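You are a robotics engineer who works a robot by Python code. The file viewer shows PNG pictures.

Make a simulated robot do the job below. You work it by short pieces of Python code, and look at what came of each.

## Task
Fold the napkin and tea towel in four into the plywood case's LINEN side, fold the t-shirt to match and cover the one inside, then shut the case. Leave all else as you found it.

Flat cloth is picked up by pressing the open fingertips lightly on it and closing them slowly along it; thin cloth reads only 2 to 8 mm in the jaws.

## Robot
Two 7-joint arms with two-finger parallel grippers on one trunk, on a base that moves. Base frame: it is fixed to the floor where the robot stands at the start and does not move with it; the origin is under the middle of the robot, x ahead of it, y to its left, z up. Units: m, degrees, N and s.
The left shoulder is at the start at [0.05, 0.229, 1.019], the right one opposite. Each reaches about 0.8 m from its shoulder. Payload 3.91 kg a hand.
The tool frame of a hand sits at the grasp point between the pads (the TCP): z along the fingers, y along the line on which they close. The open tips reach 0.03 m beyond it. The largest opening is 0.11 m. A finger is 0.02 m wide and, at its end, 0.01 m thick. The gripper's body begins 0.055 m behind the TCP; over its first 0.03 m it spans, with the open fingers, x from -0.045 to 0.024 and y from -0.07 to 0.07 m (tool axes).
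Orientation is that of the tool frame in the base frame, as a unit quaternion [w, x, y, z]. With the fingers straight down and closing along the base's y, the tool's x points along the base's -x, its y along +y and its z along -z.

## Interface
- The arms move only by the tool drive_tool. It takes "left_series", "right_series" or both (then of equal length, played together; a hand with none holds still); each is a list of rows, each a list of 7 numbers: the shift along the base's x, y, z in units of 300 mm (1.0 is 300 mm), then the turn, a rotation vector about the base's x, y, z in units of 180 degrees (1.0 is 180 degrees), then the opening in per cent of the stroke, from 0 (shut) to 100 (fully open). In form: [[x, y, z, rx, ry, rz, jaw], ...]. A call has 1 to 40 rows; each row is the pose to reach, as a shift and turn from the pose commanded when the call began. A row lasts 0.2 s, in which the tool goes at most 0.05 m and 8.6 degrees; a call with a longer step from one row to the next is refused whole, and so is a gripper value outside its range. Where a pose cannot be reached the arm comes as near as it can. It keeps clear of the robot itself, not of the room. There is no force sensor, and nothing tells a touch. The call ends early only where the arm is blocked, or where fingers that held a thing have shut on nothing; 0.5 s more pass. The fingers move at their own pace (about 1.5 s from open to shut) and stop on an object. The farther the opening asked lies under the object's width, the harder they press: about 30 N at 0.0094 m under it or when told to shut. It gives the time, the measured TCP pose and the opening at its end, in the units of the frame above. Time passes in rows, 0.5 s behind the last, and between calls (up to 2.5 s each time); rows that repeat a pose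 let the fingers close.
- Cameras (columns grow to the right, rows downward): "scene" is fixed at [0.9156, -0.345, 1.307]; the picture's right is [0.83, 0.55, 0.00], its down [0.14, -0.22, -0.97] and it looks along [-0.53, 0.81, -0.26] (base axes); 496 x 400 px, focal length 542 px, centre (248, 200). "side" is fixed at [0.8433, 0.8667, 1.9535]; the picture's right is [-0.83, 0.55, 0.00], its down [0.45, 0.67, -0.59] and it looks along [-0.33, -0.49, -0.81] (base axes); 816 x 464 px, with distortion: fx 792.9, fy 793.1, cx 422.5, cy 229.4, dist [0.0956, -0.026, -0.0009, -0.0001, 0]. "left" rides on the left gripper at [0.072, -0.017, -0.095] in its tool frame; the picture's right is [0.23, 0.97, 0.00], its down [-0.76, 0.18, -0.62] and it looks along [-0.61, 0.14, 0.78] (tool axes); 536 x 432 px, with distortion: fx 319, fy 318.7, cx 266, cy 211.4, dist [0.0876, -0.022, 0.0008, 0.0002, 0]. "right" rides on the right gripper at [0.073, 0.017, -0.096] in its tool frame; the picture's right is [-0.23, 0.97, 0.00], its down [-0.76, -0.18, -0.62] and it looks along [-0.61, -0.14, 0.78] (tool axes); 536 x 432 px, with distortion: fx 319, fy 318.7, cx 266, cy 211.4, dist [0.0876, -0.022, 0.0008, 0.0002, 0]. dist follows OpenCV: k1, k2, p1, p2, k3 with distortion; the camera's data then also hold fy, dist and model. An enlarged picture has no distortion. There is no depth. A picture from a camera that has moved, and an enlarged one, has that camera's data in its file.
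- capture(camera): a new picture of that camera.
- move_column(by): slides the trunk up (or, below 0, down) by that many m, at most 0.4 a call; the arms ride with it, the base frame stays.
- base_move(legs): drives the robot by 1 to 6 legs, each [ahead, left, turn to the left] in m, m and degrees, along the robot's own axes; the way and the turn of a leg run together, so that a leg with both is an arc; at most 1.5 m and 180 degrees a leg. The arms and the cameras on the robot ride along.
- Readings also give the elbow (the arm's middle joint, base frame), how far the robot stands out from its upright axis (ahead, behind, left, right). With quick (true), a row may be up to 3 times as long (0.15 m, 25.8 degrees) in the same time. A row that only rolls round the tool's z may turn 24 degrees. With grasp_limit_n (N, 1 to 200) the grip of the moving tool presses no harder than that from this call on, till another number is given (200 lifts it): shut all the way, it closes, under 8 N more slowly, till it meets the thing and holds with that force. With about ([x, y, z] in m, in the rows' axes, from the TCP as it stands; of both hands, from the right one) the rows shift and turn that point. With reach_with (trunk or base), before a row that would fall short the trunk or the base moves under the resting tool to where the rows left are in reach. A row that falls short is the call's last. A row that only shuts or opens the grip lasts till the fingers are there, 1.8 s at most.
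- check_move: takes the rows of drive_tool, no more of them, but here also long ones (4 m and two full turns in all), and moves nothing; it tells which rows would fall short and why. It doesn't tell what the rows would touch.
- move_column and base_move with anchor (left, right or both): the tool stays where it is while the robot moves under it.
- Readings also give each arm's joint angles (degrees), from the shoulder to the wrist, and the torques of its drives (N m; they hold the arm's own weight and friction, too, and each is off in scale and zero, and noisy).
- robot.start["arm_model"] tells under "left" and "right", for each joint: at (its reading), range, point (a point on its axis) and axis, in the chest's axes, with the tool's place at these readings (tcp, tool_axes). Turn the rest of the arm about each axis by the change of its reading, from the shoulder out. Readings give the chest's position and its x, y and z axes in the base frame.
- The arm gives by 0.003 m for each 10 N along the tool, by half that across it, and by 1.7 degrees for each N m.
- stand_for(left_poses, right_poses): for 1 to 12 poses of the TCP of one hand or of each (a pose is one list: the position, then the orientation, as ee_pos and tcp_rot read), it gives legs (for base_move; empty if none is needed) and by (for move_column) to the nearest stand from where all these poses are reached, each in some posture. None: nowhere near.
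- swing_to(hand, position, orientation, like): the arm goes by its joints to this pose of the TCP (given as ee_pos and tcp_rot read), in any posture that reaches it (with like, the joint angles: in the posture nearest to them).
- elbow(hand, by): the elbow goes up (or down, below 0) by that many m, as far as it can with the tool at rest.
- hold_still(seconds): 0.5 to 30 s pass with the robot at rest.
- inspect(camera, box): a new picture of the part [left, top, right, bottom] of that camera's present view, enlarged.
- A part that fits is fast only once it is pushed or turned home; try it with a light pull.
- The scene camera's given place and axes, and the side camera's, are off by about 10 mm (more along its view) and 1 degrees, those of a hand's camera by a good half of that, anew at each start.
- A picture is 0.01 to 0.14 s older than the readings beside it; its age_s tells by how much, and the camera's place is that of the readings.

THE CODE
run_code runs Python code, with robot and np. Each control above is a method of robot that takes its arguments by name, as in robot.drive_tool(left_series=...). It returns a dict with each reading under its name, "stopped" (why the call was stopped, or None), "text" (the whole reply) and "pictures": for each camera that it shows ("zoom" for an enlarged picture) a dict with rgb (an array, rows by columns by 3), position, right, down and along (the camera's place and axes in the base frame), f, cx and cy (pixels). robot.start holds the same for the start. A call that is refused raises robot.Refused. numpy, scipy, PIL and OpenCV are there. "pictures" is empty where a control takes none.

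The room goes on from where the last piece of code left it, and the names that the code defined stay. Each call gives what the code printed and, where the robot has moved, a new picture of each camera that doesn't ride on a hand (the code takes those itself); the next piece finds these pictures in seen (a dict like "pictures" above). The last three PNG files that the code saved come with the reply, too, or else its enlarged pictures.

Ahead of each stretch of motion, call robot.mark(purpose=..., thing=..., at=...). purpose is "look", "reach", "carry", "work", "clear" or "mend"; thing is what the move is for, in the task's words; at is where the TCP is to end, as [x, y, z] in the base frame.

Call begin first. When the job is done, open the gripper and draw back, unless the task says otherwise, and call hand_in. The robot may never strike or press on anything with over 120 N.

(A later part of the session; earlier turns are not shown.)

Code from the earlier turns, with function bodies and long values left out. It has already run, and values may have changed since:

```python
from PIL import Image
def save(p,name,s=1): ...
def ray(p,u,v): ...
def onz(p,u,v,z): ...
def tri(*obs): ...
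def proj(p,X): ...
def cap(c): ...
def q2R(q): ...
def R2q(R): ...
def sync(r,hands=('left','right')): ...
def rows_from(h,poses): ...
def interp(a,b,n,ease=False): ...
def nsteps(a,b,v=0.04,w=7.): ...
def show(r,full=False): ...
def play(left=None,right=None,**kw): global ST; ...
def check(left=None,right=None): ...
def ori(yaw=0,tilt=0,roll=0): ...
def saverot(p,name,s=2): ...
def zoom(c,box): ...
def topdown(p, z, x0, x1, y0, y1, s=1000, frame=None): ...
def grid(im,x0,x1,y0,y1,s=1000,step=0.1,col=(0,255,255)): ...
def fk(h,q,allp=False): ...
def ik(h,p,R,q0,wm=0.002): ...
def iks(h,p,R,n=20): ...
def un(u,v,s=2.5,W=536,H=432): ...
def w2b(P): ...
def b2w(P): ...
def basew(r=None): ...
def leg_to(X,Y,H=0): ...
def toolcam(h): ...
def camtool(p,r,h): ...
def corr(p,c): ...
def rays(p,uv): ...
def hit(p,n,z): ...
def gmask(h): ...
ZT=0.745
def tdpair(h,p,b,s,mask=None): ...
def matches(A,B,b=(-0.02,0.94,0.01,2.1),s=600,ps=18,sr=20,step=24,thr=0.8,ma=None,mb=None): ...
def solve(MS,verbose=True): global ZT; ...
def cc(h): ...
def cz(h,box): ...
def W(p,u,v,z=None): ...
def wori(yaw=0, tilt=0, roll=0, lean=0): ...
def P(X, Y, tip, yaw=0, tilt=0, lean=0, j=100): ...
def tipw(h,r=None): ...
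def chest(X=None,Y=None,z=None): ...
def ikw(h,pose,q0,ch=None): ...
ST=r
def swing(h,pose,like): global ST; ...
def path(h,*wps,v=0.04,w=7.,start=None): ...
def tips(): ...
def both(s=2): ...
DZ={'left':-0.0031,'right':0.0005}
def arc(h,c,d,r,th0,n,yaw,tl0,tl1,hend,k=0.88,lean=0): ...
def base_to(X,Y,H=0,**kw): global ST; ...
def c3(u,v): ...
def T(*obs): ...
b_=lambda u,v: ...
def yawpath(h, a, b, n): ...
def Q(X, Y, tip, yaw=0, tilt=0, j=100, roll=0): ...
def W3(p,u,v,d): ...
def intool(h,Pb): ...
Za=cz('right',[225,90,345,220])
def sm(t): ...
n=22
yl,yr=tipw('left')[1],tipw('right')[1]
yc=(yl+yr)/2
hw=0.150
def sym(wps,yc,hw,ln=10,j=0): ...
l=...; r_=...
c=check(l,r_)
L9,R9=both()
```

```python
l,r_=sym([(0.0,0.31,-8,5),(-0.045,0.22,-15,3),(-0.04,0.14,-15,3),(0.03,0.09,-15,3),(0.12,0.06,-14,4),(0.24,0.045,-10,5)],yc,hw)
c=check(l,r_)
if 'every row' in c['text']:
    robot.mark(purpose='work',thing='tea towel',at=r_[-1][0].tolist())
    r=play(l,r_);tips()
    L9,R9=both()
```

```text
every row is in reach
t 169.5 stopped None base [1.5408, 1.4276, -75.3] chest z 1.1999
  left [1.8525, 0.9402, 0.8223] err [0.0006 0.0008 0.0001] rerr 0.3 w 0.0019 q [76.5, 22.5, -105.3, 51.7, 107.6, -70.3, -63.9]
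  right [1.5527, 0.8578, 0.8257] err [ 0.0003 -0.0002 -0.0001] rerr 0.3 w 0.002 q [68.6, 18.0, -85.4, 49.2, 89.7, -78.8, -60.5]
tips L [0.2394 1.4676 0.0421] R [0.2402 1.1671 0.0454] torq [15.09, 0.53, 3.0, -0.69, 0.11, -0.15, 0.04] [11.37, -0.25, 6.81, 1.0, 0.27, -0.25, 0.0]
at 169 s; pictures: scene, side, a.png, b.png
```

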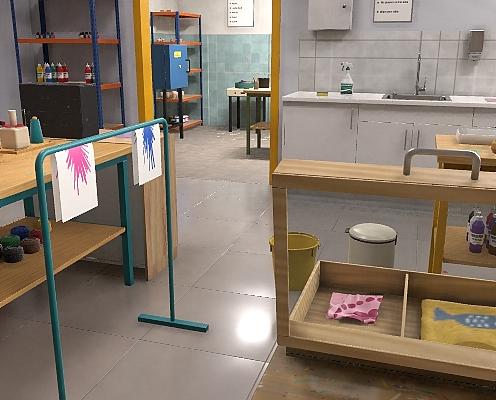

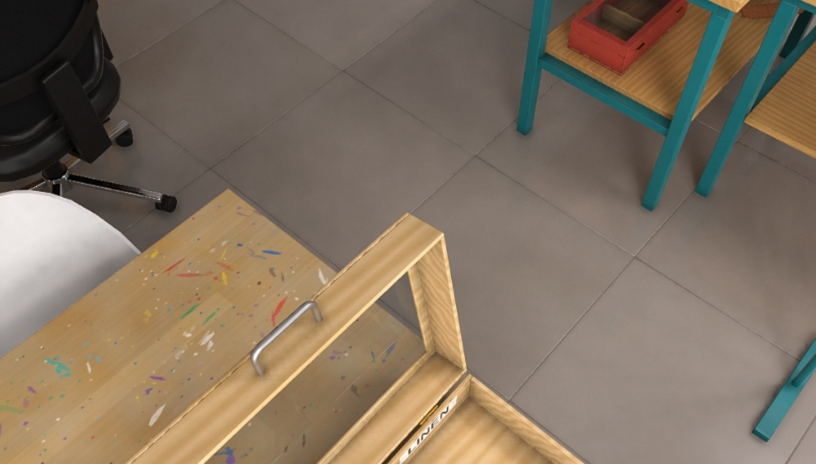

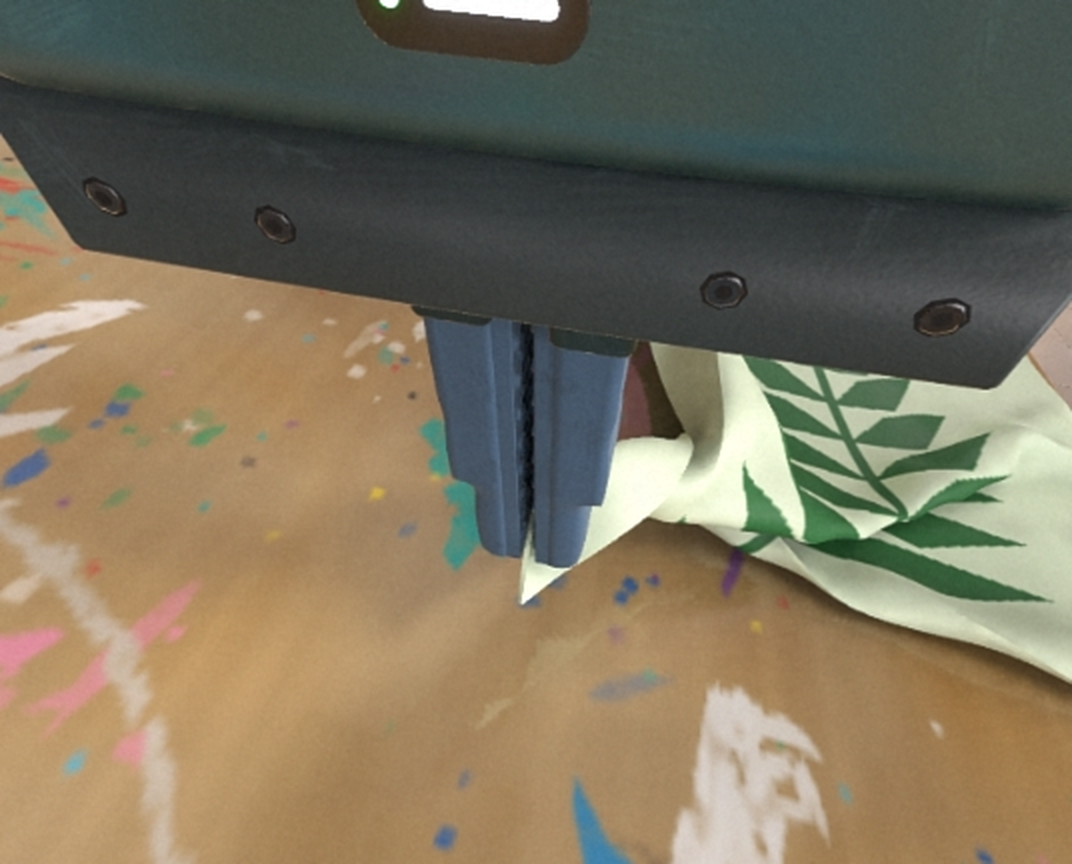

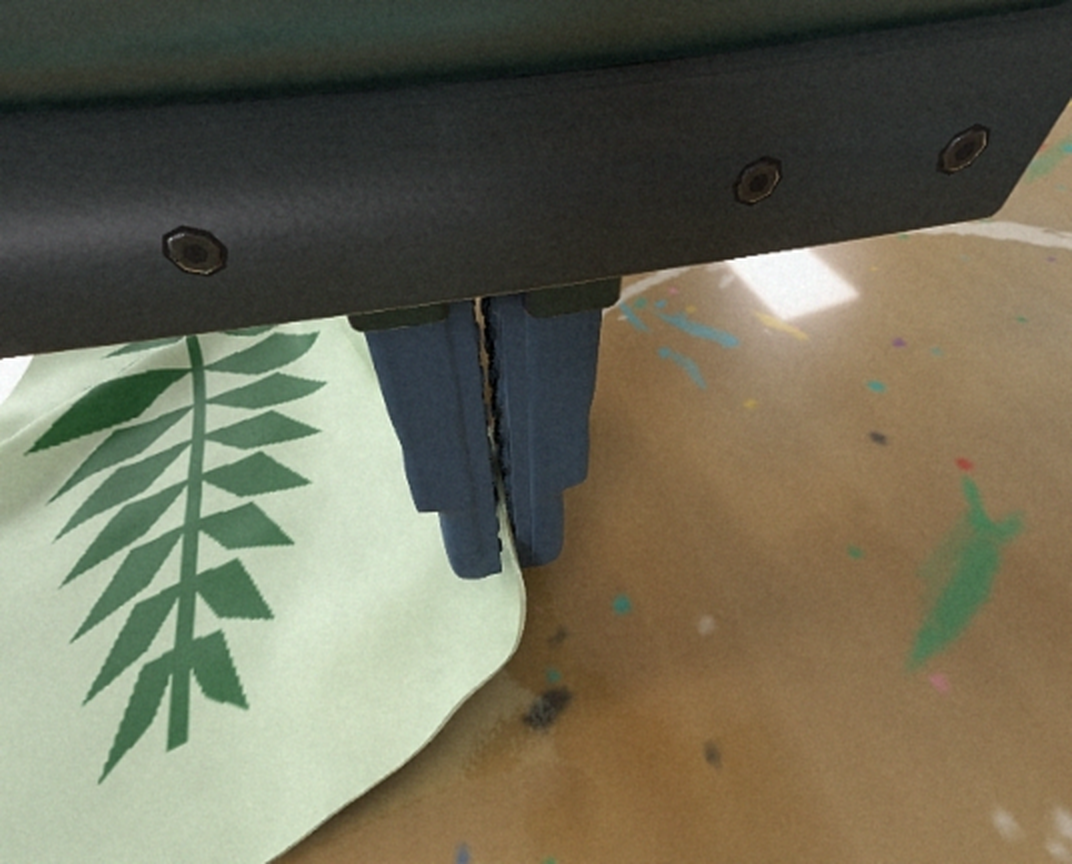

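```python
Za=cz('left',[115,115,285,265]);saverot(Za,'a.png',2.3)
b=(-0.02,0.32,1.1,1.55)
Image.fromarray(np.vstack([grid(topdown(p,ZT+0.005,*b,s=1600,frame=w2b),*b,s=1600,step=0.05) for p in (L9,R9)])).save('b.png')
```

```text
at 169 s; pictures: a.png, b.png
```

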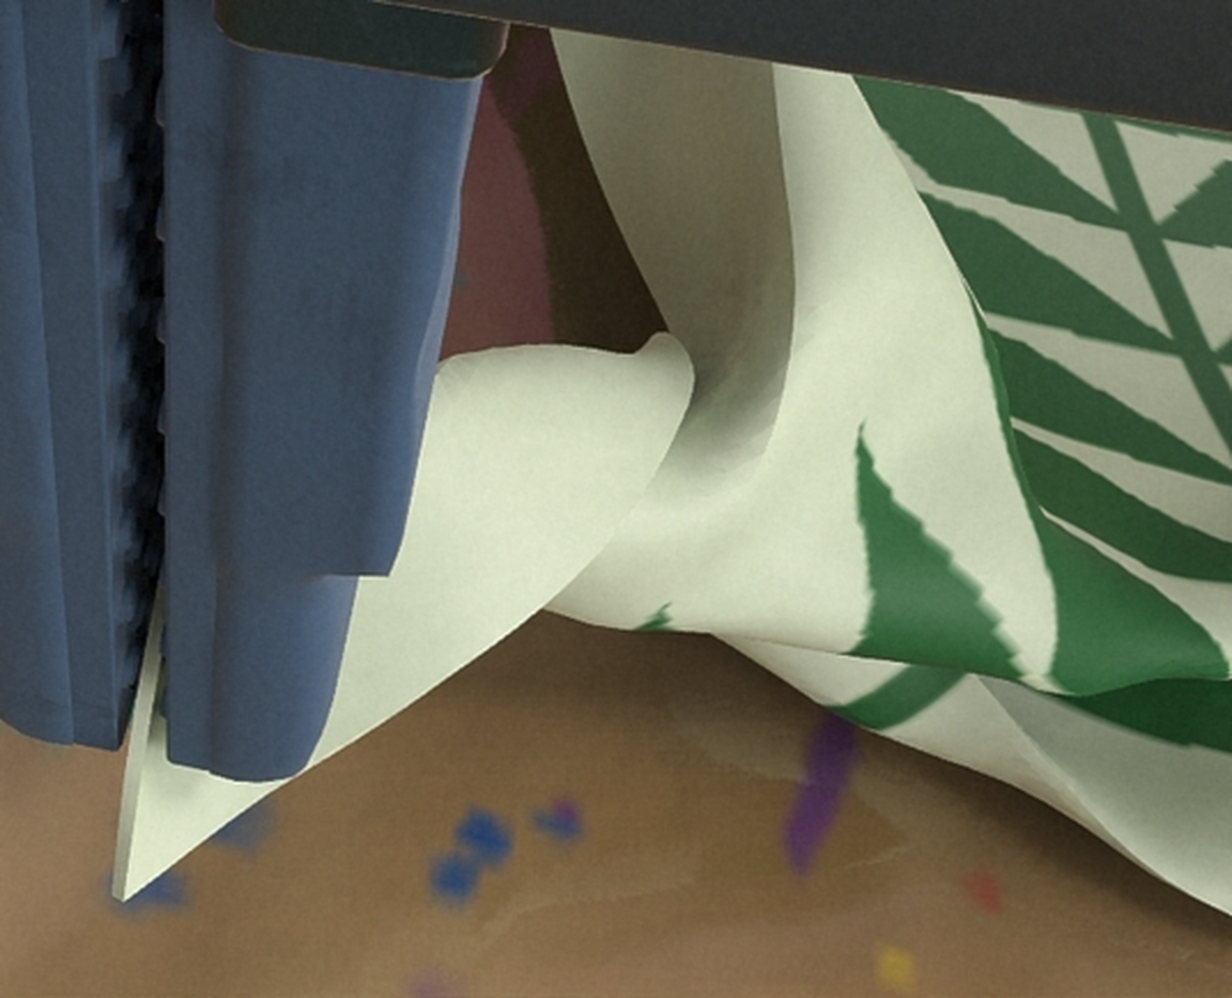

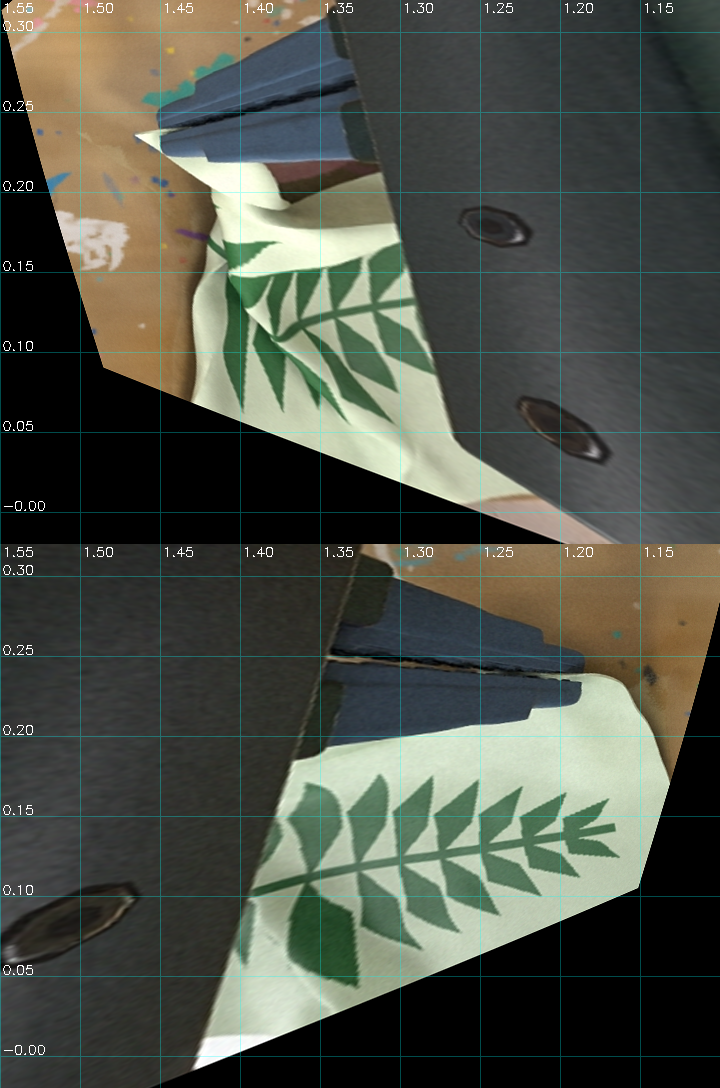

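```python
l=yawpath('left',(0.24,1.467,0.042,-90,-10,-10,0),(0.235,1.478,0.10,75,0,0,0),20)
l+=path('left',P(0.245,1.482,0.07,75,j=0)+[2],start=l[-1])
c=check(l)
if 'every row' in c['text']:
    robot.mark(purpose='mend',thing='tea towel',at=l[-1][0].tolist())
    r=play(l);tips()
    L9,R9=both()
```

```text
every row is in reach
t 174.3 stopped None base [1.5408, 1.4276, -75.3] chest z 1.2
  left [1.8614, 0.9424, 0.8515] err [0.     0.0003 0.0003] rerr 0.3 w 0.0019 q [90.8, 23.6, -124.5, 68.8, 104.4, -58.9, 116.3]
  right [1.5533, 0.858, 0.8259] err [ 0.0009 -0.      0.0001] rerr 0.2 w 0.002 q [68.6, 18.0, -85.4, 49.2, 89.8, -78.9, -60.5]
tips L [0.2447 1.4822 0.0703] R [0.2402 1.1678 0.0457] torq [14.7, 0.85, 3.04, -2.16, -0.33, -0.14, 0.13] [11.41, 0.84, 5.81, 0.1, -0.04, -0.3, 0.02]
at 174 s; pictures: scene, side, a.png, b.png
```

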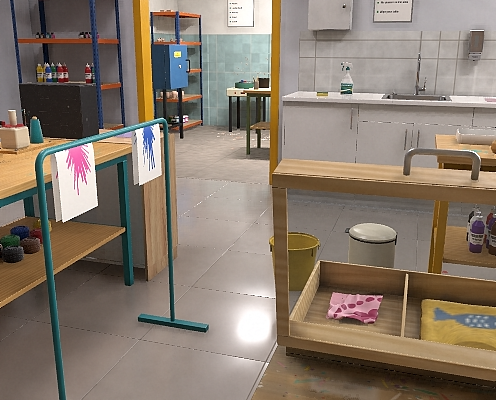

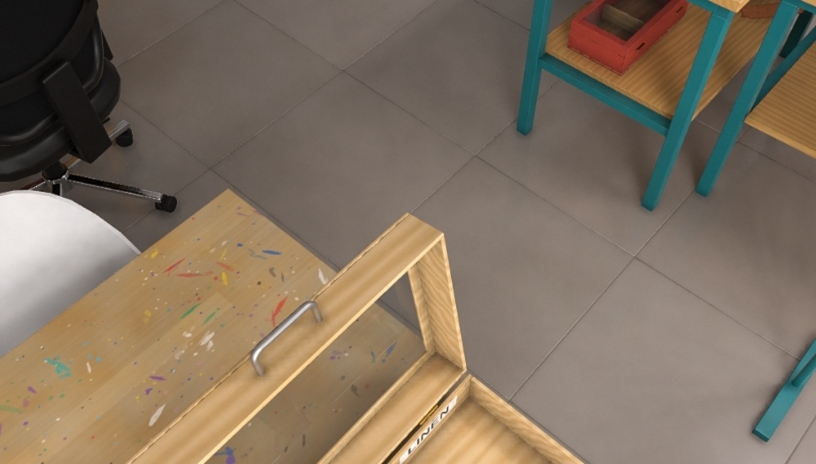

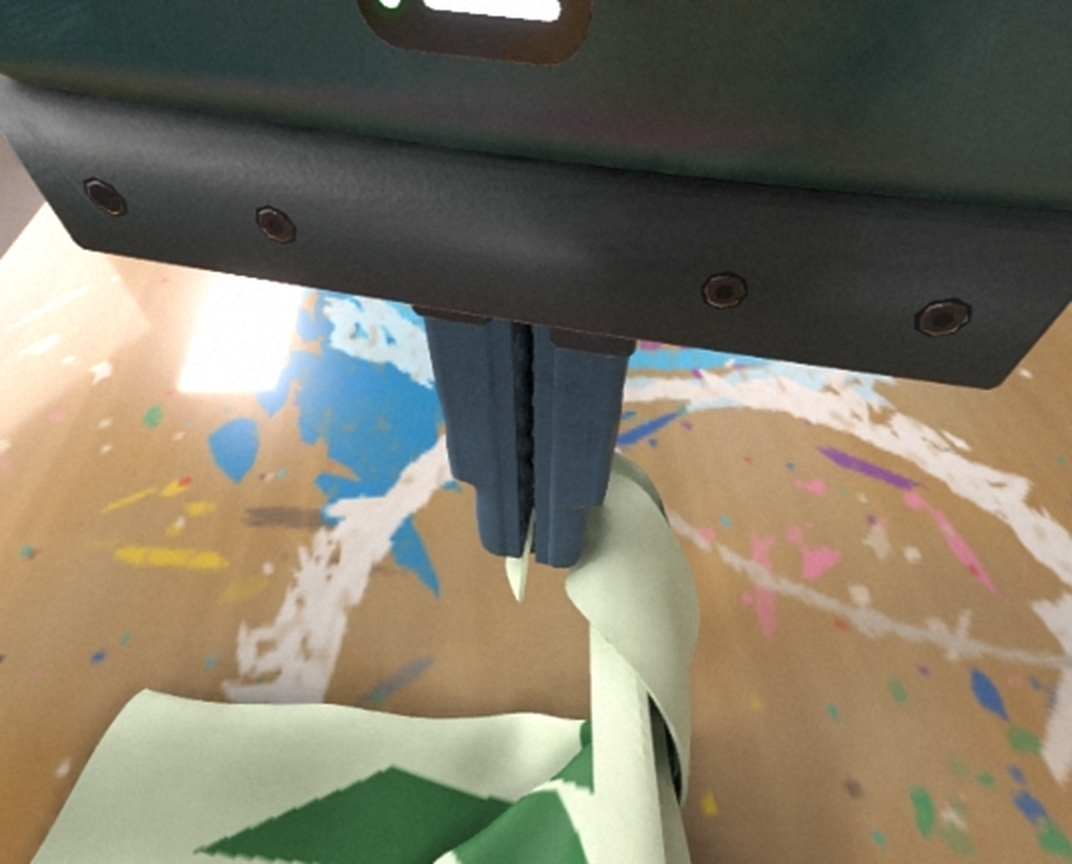

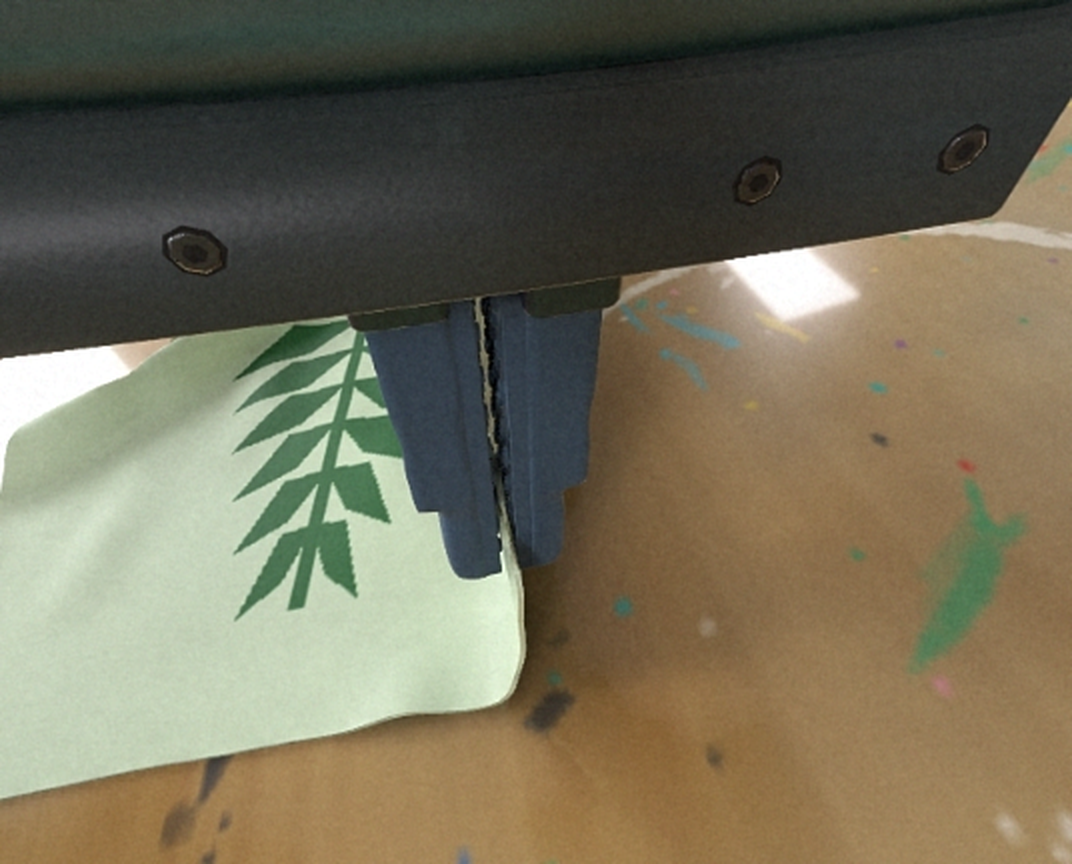

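```python
l=path('left',P(0.243,1.482,0.075,75,j=25)+[2],P(0.22,1.49,0.15,50,j=60)+[4])
l+=yawpath('left',(0.22,1.49,0.15,50,0,0,60),(0.17,1.53,0.24,-75,0,0,100),15)
robot.mark(purpose='mend',thing='tea towel',at=l[-1][0].tolist())
r=play(l);tips()
L9,R9=both()
b=(-0.02,0.36,1.1,1.60)
Image.fromarray(np.vstack([grid(topdown(p,ZT+0.005,*b,s=1500,frame=w2b),*b,s=1500,step=0.05) for p in (L9,R9)])).save('c.png')
```

```text
t 179.0 stopped None base [1.5408, 1.4276, -75.3] chest z 1.2001
  left [1.8889, 1.0276, 1.0216] err [0.0009 0.0005 0.0004] rerr 0.4 w 0.1098 q [108.5, 47.1, -112.8, 100.0, 100.8, -79.0, -25.5]
  right [1.553, 0.8578, 0.8257] err [ 0.0006 -0.0002 -0.0001] rerr 0.3 w 0.002 q [68.6, 18.0, -85.4, 49.2, 89.8, -78.9, -60.5]
tips L [0.1699 1.5309 0.2404] R [0.2403 1.1674 0.0454] torq [11.52, -1.95, 4.64, -1.61, -0.04, -0.12, 0.07] [11.16, 0.18, 6.51, 0.92, 0.2, -0.1, 0.05]
at 179 s; pictures: scene, side, a.png, b.png, c.png
```

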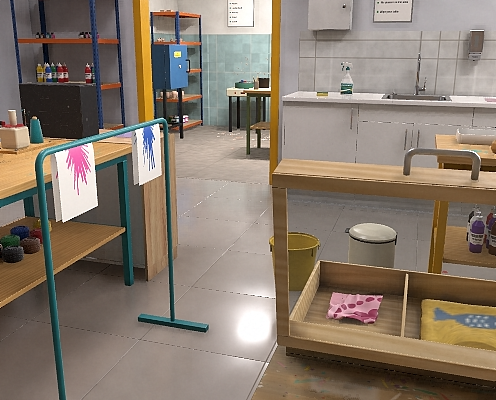

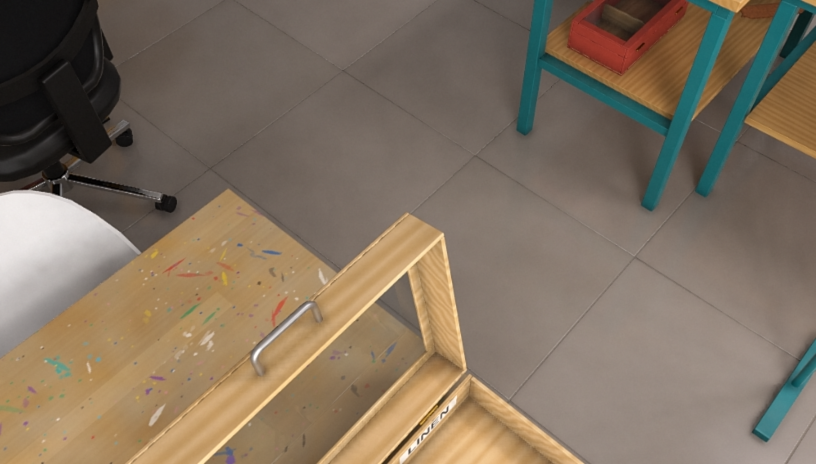

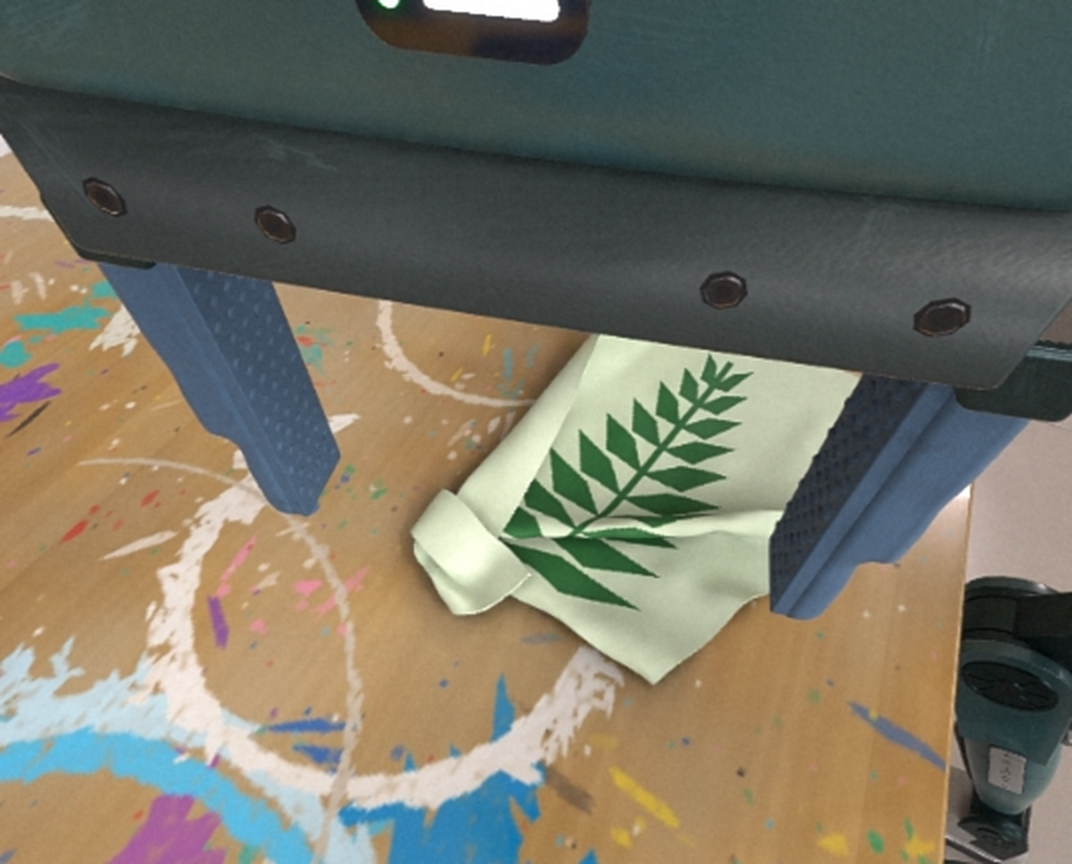

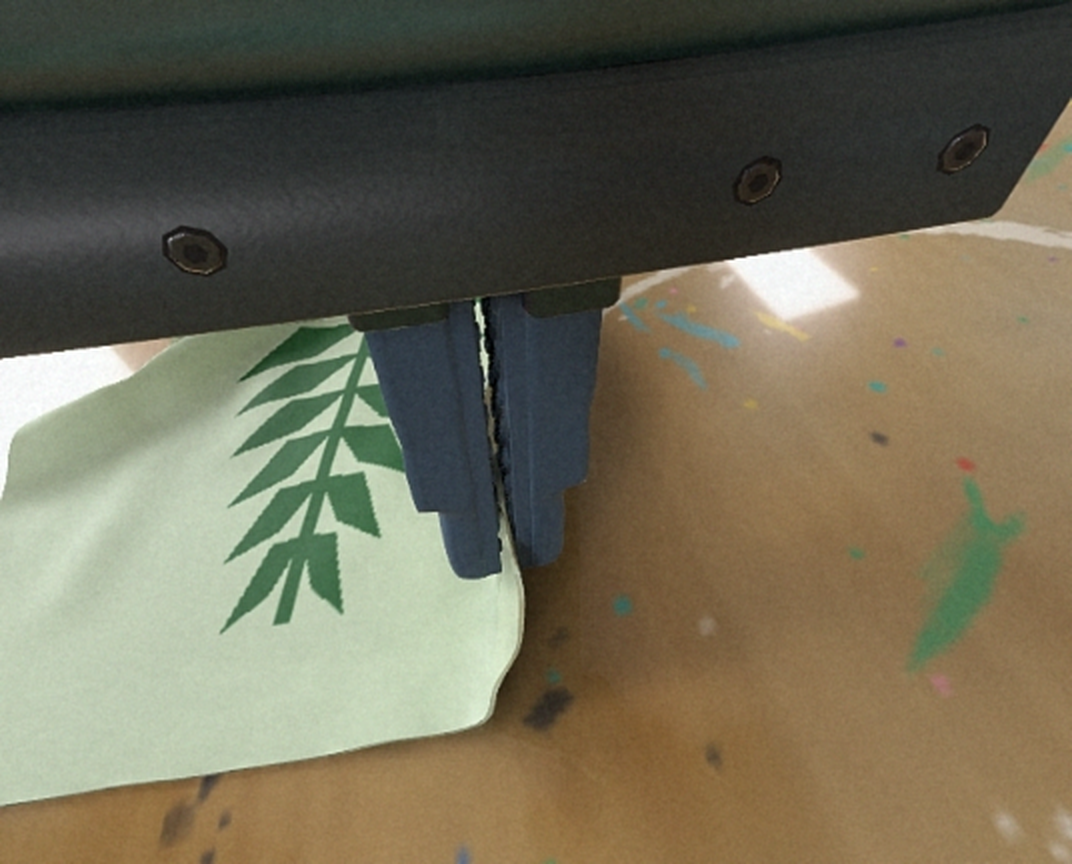

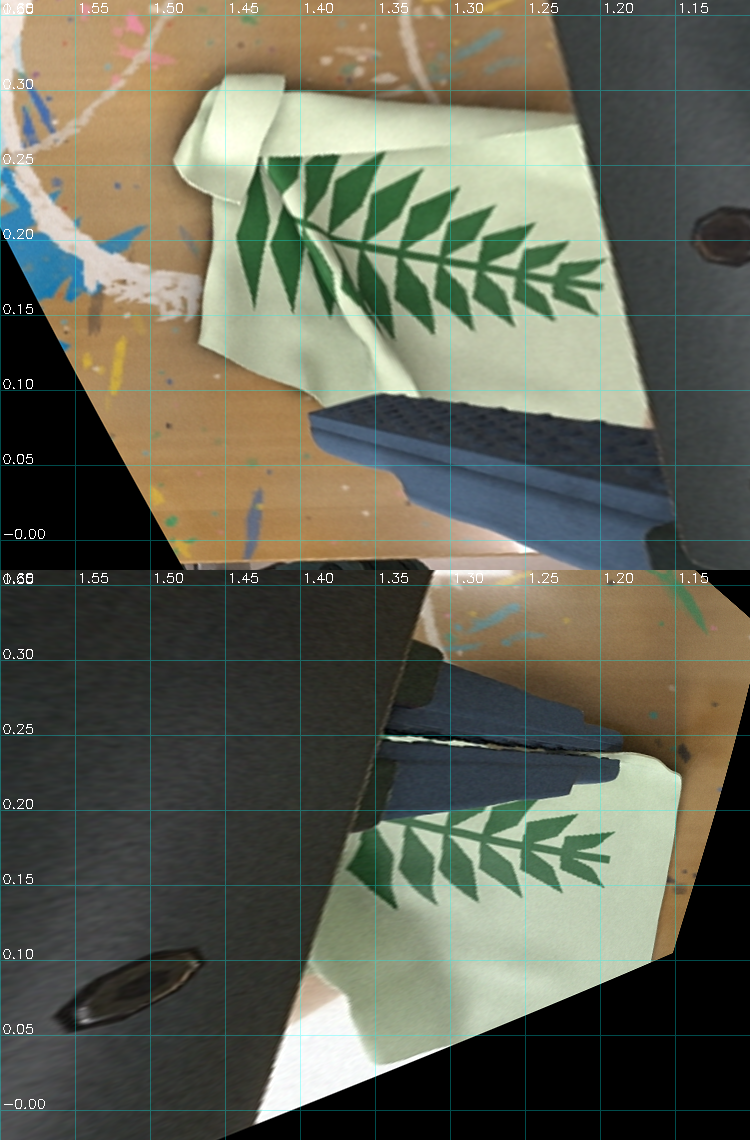

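```python
tips()
L9,R9=cc('left'),cc('right')
Za=cz('left',[245,110,345,205]);saverot(Za,'a.png',2.3)
Zb=cz('left',[130,75,345,275]);saverot(Zb,'b.png',2.3)
```

```text
tips L [0.1699 1.5309 0.2404] R [0.2403 1.1674 0.0454] torq [11.52, -1.95, 4.64, -1.61, -0.04, -0.12, 0.07] [11.16, 0.18, 6.51, 0.92, 0.2, -0.1, 0.05]
at 179 s; pictures: a.png, b.png
```

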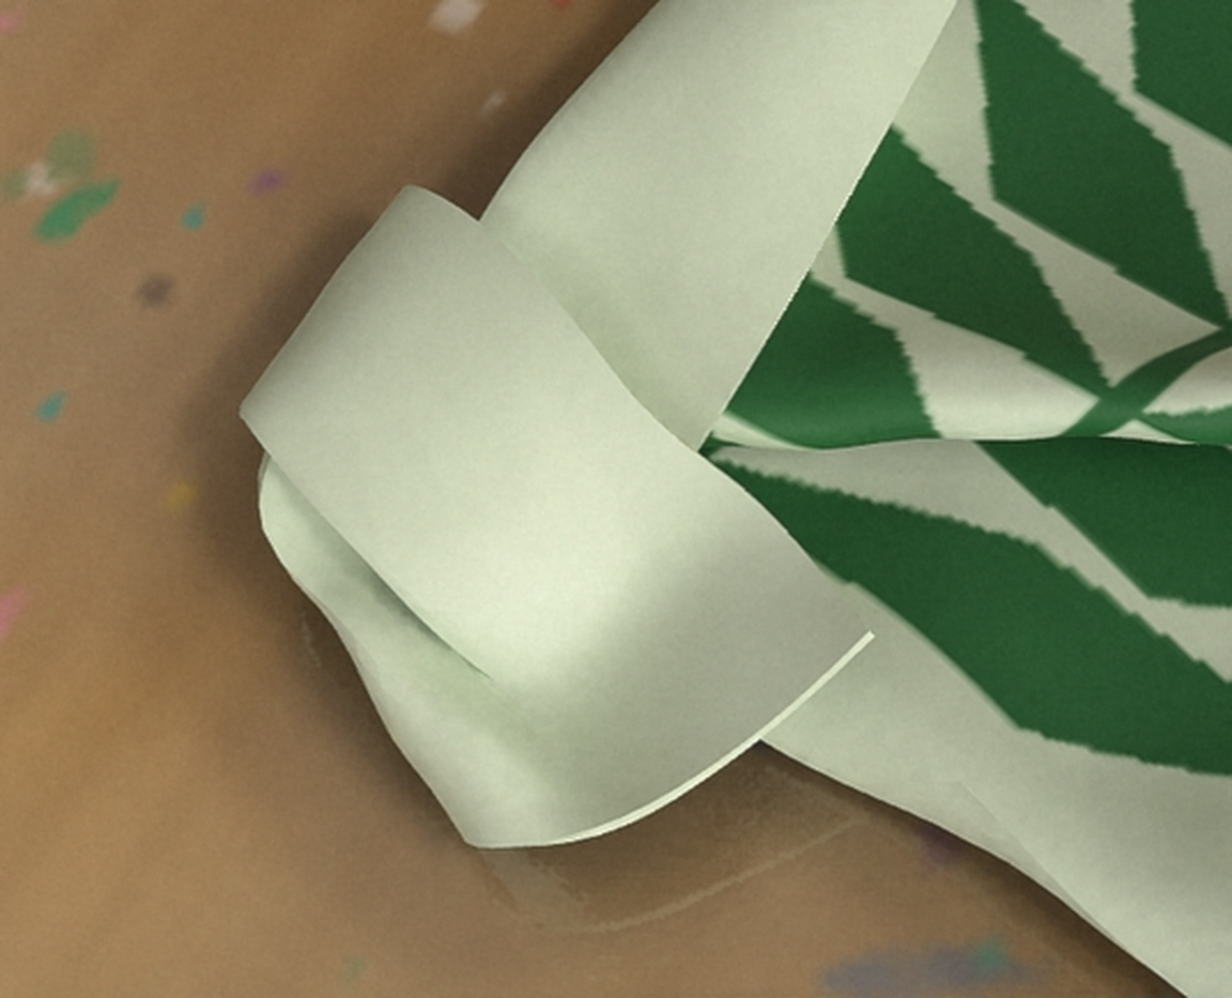

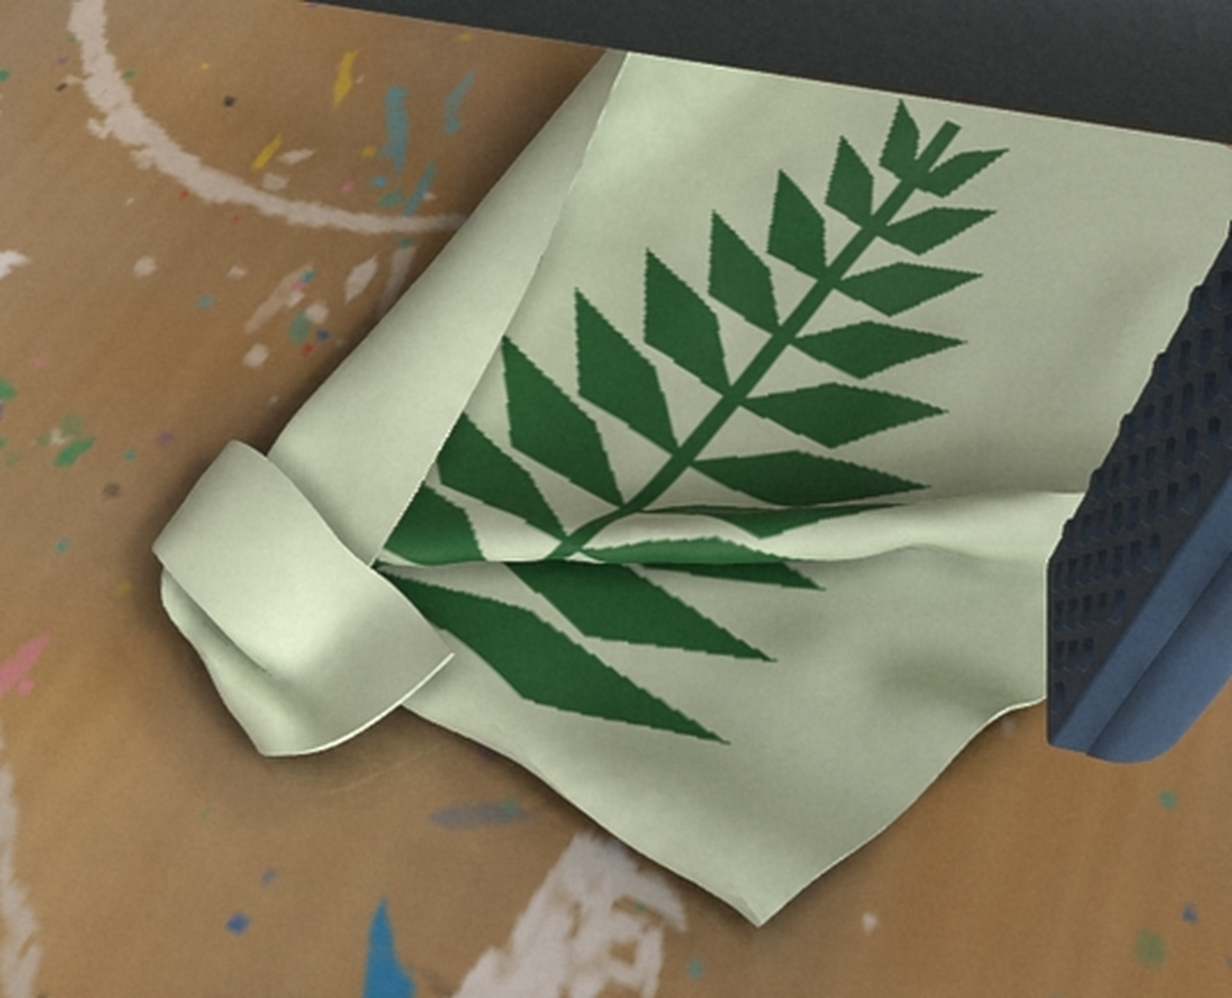

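```python
r_=path('right',P(0.22,1.18,0.15,90,0,5,j=0)+[4],P(0.18,1.22,0.49,90,22,0,j=0)+[11])
l=path('left',Q(0.15,1.53,0.25,-75,15,j=90)+[5],Q(0.11,1.50,0.22,-75,55,j=60)+[8])
c=check(l,r_)
if 'every row' in c['text']:
    robot.mark(purpose='mend',thing='tea towel',at=r_[-1][0].tolist())
    r=play(l,r_);tips()
    L9,R9=both()
```

```text
every row is in reach
t 182.6 stopped None base [1.5408, 1.4276, -75.3] chest z 1.1993
  left [1.8658, 1.0892, 0.9883] err [ 0.0012 -0.0003 -0.0001] rerr 0.0 w 0.0656 q [85.0, 79.5, -104.3, 114.7, 135.3, -38.2, -71.7]
  right [1.5894, 0.9474, 1.2688] err [ 0.0008  0.0004 -0.0002] rerr 0.3 w 0.002 q [117.0, 24.8, -79.4, 91.1, 94.9, -102.3, -23.3]
tips L [0.1106 1.5011 0.2199] R [0.1799 1.221  0.4898] torq [7.36, 0.4, 4.43, 0.47, 0.35, 0.14, 0.06] [8.9, 0.5, 8.6, -2.74, -0.49, 0.34, 0.05]
at 183 s; pictures: scene, side, a.png, b.png
```

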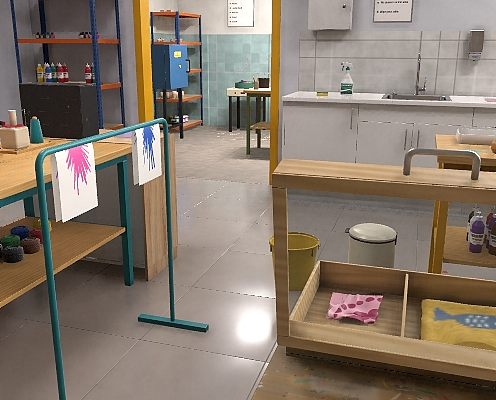

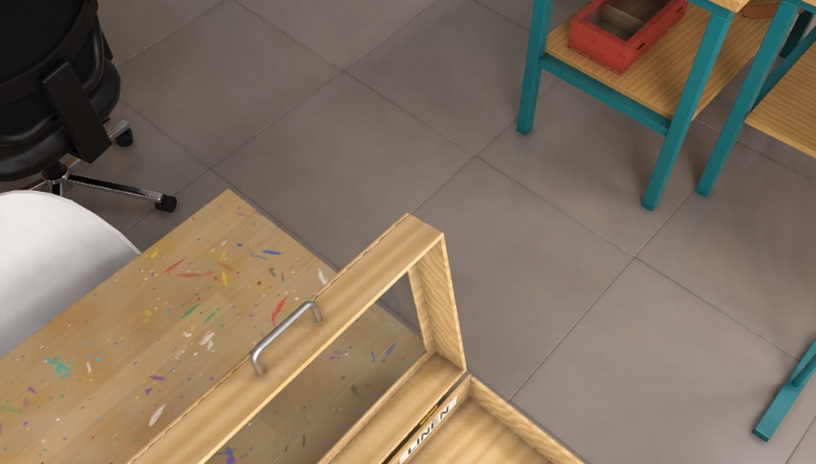

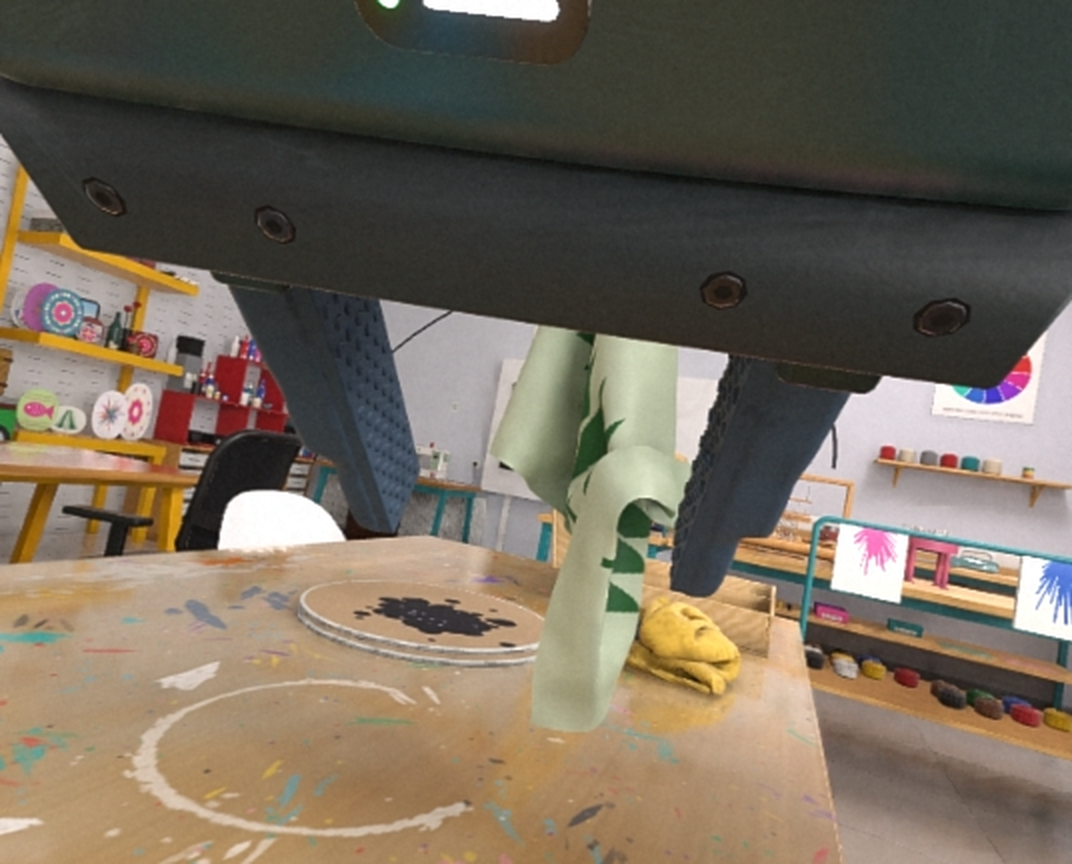

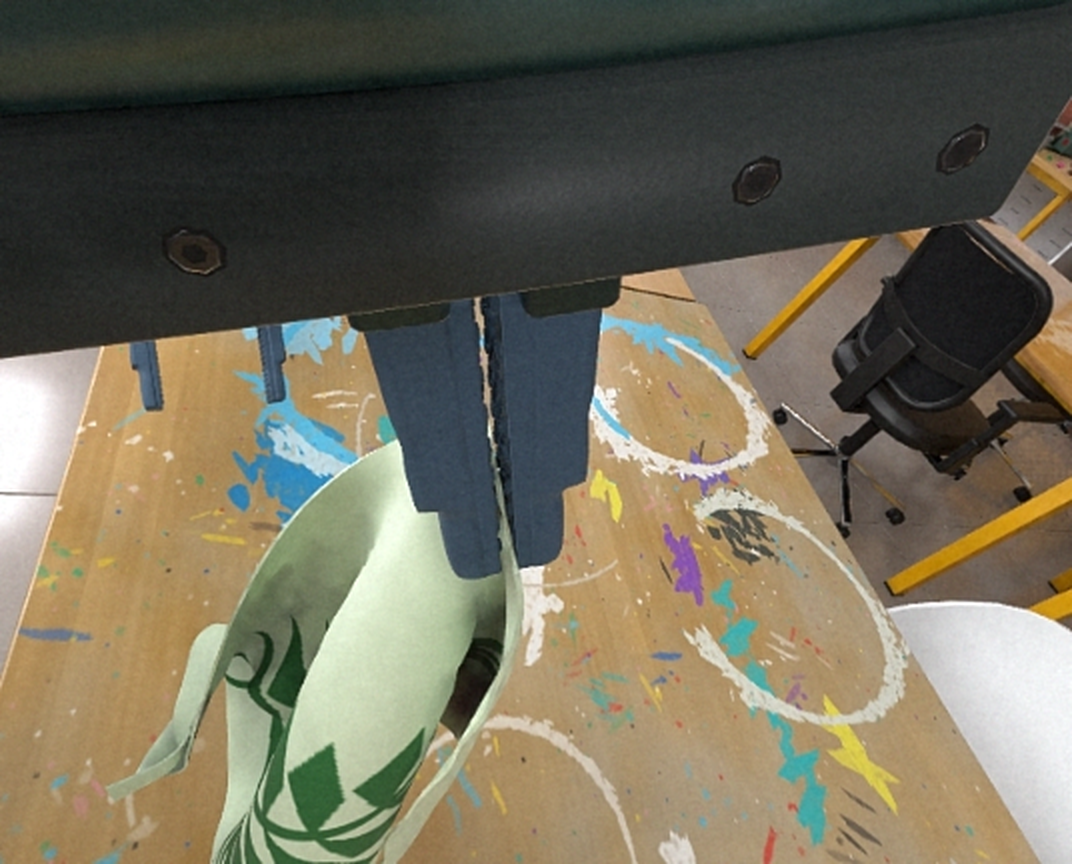

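```python
Za=cz('left',[170,140,270,240]);saverot(Za,'a.png',2.3)
Zb=cz('right',[380,10,500,135]);saverot(Zb,'b.png',2.3)
Zc=cz('left',[150,55,320,275]);saverot(Zc,'c.png',2.3)
```

```text
at 186 s; pictures: a.png, b.png, c.png
```

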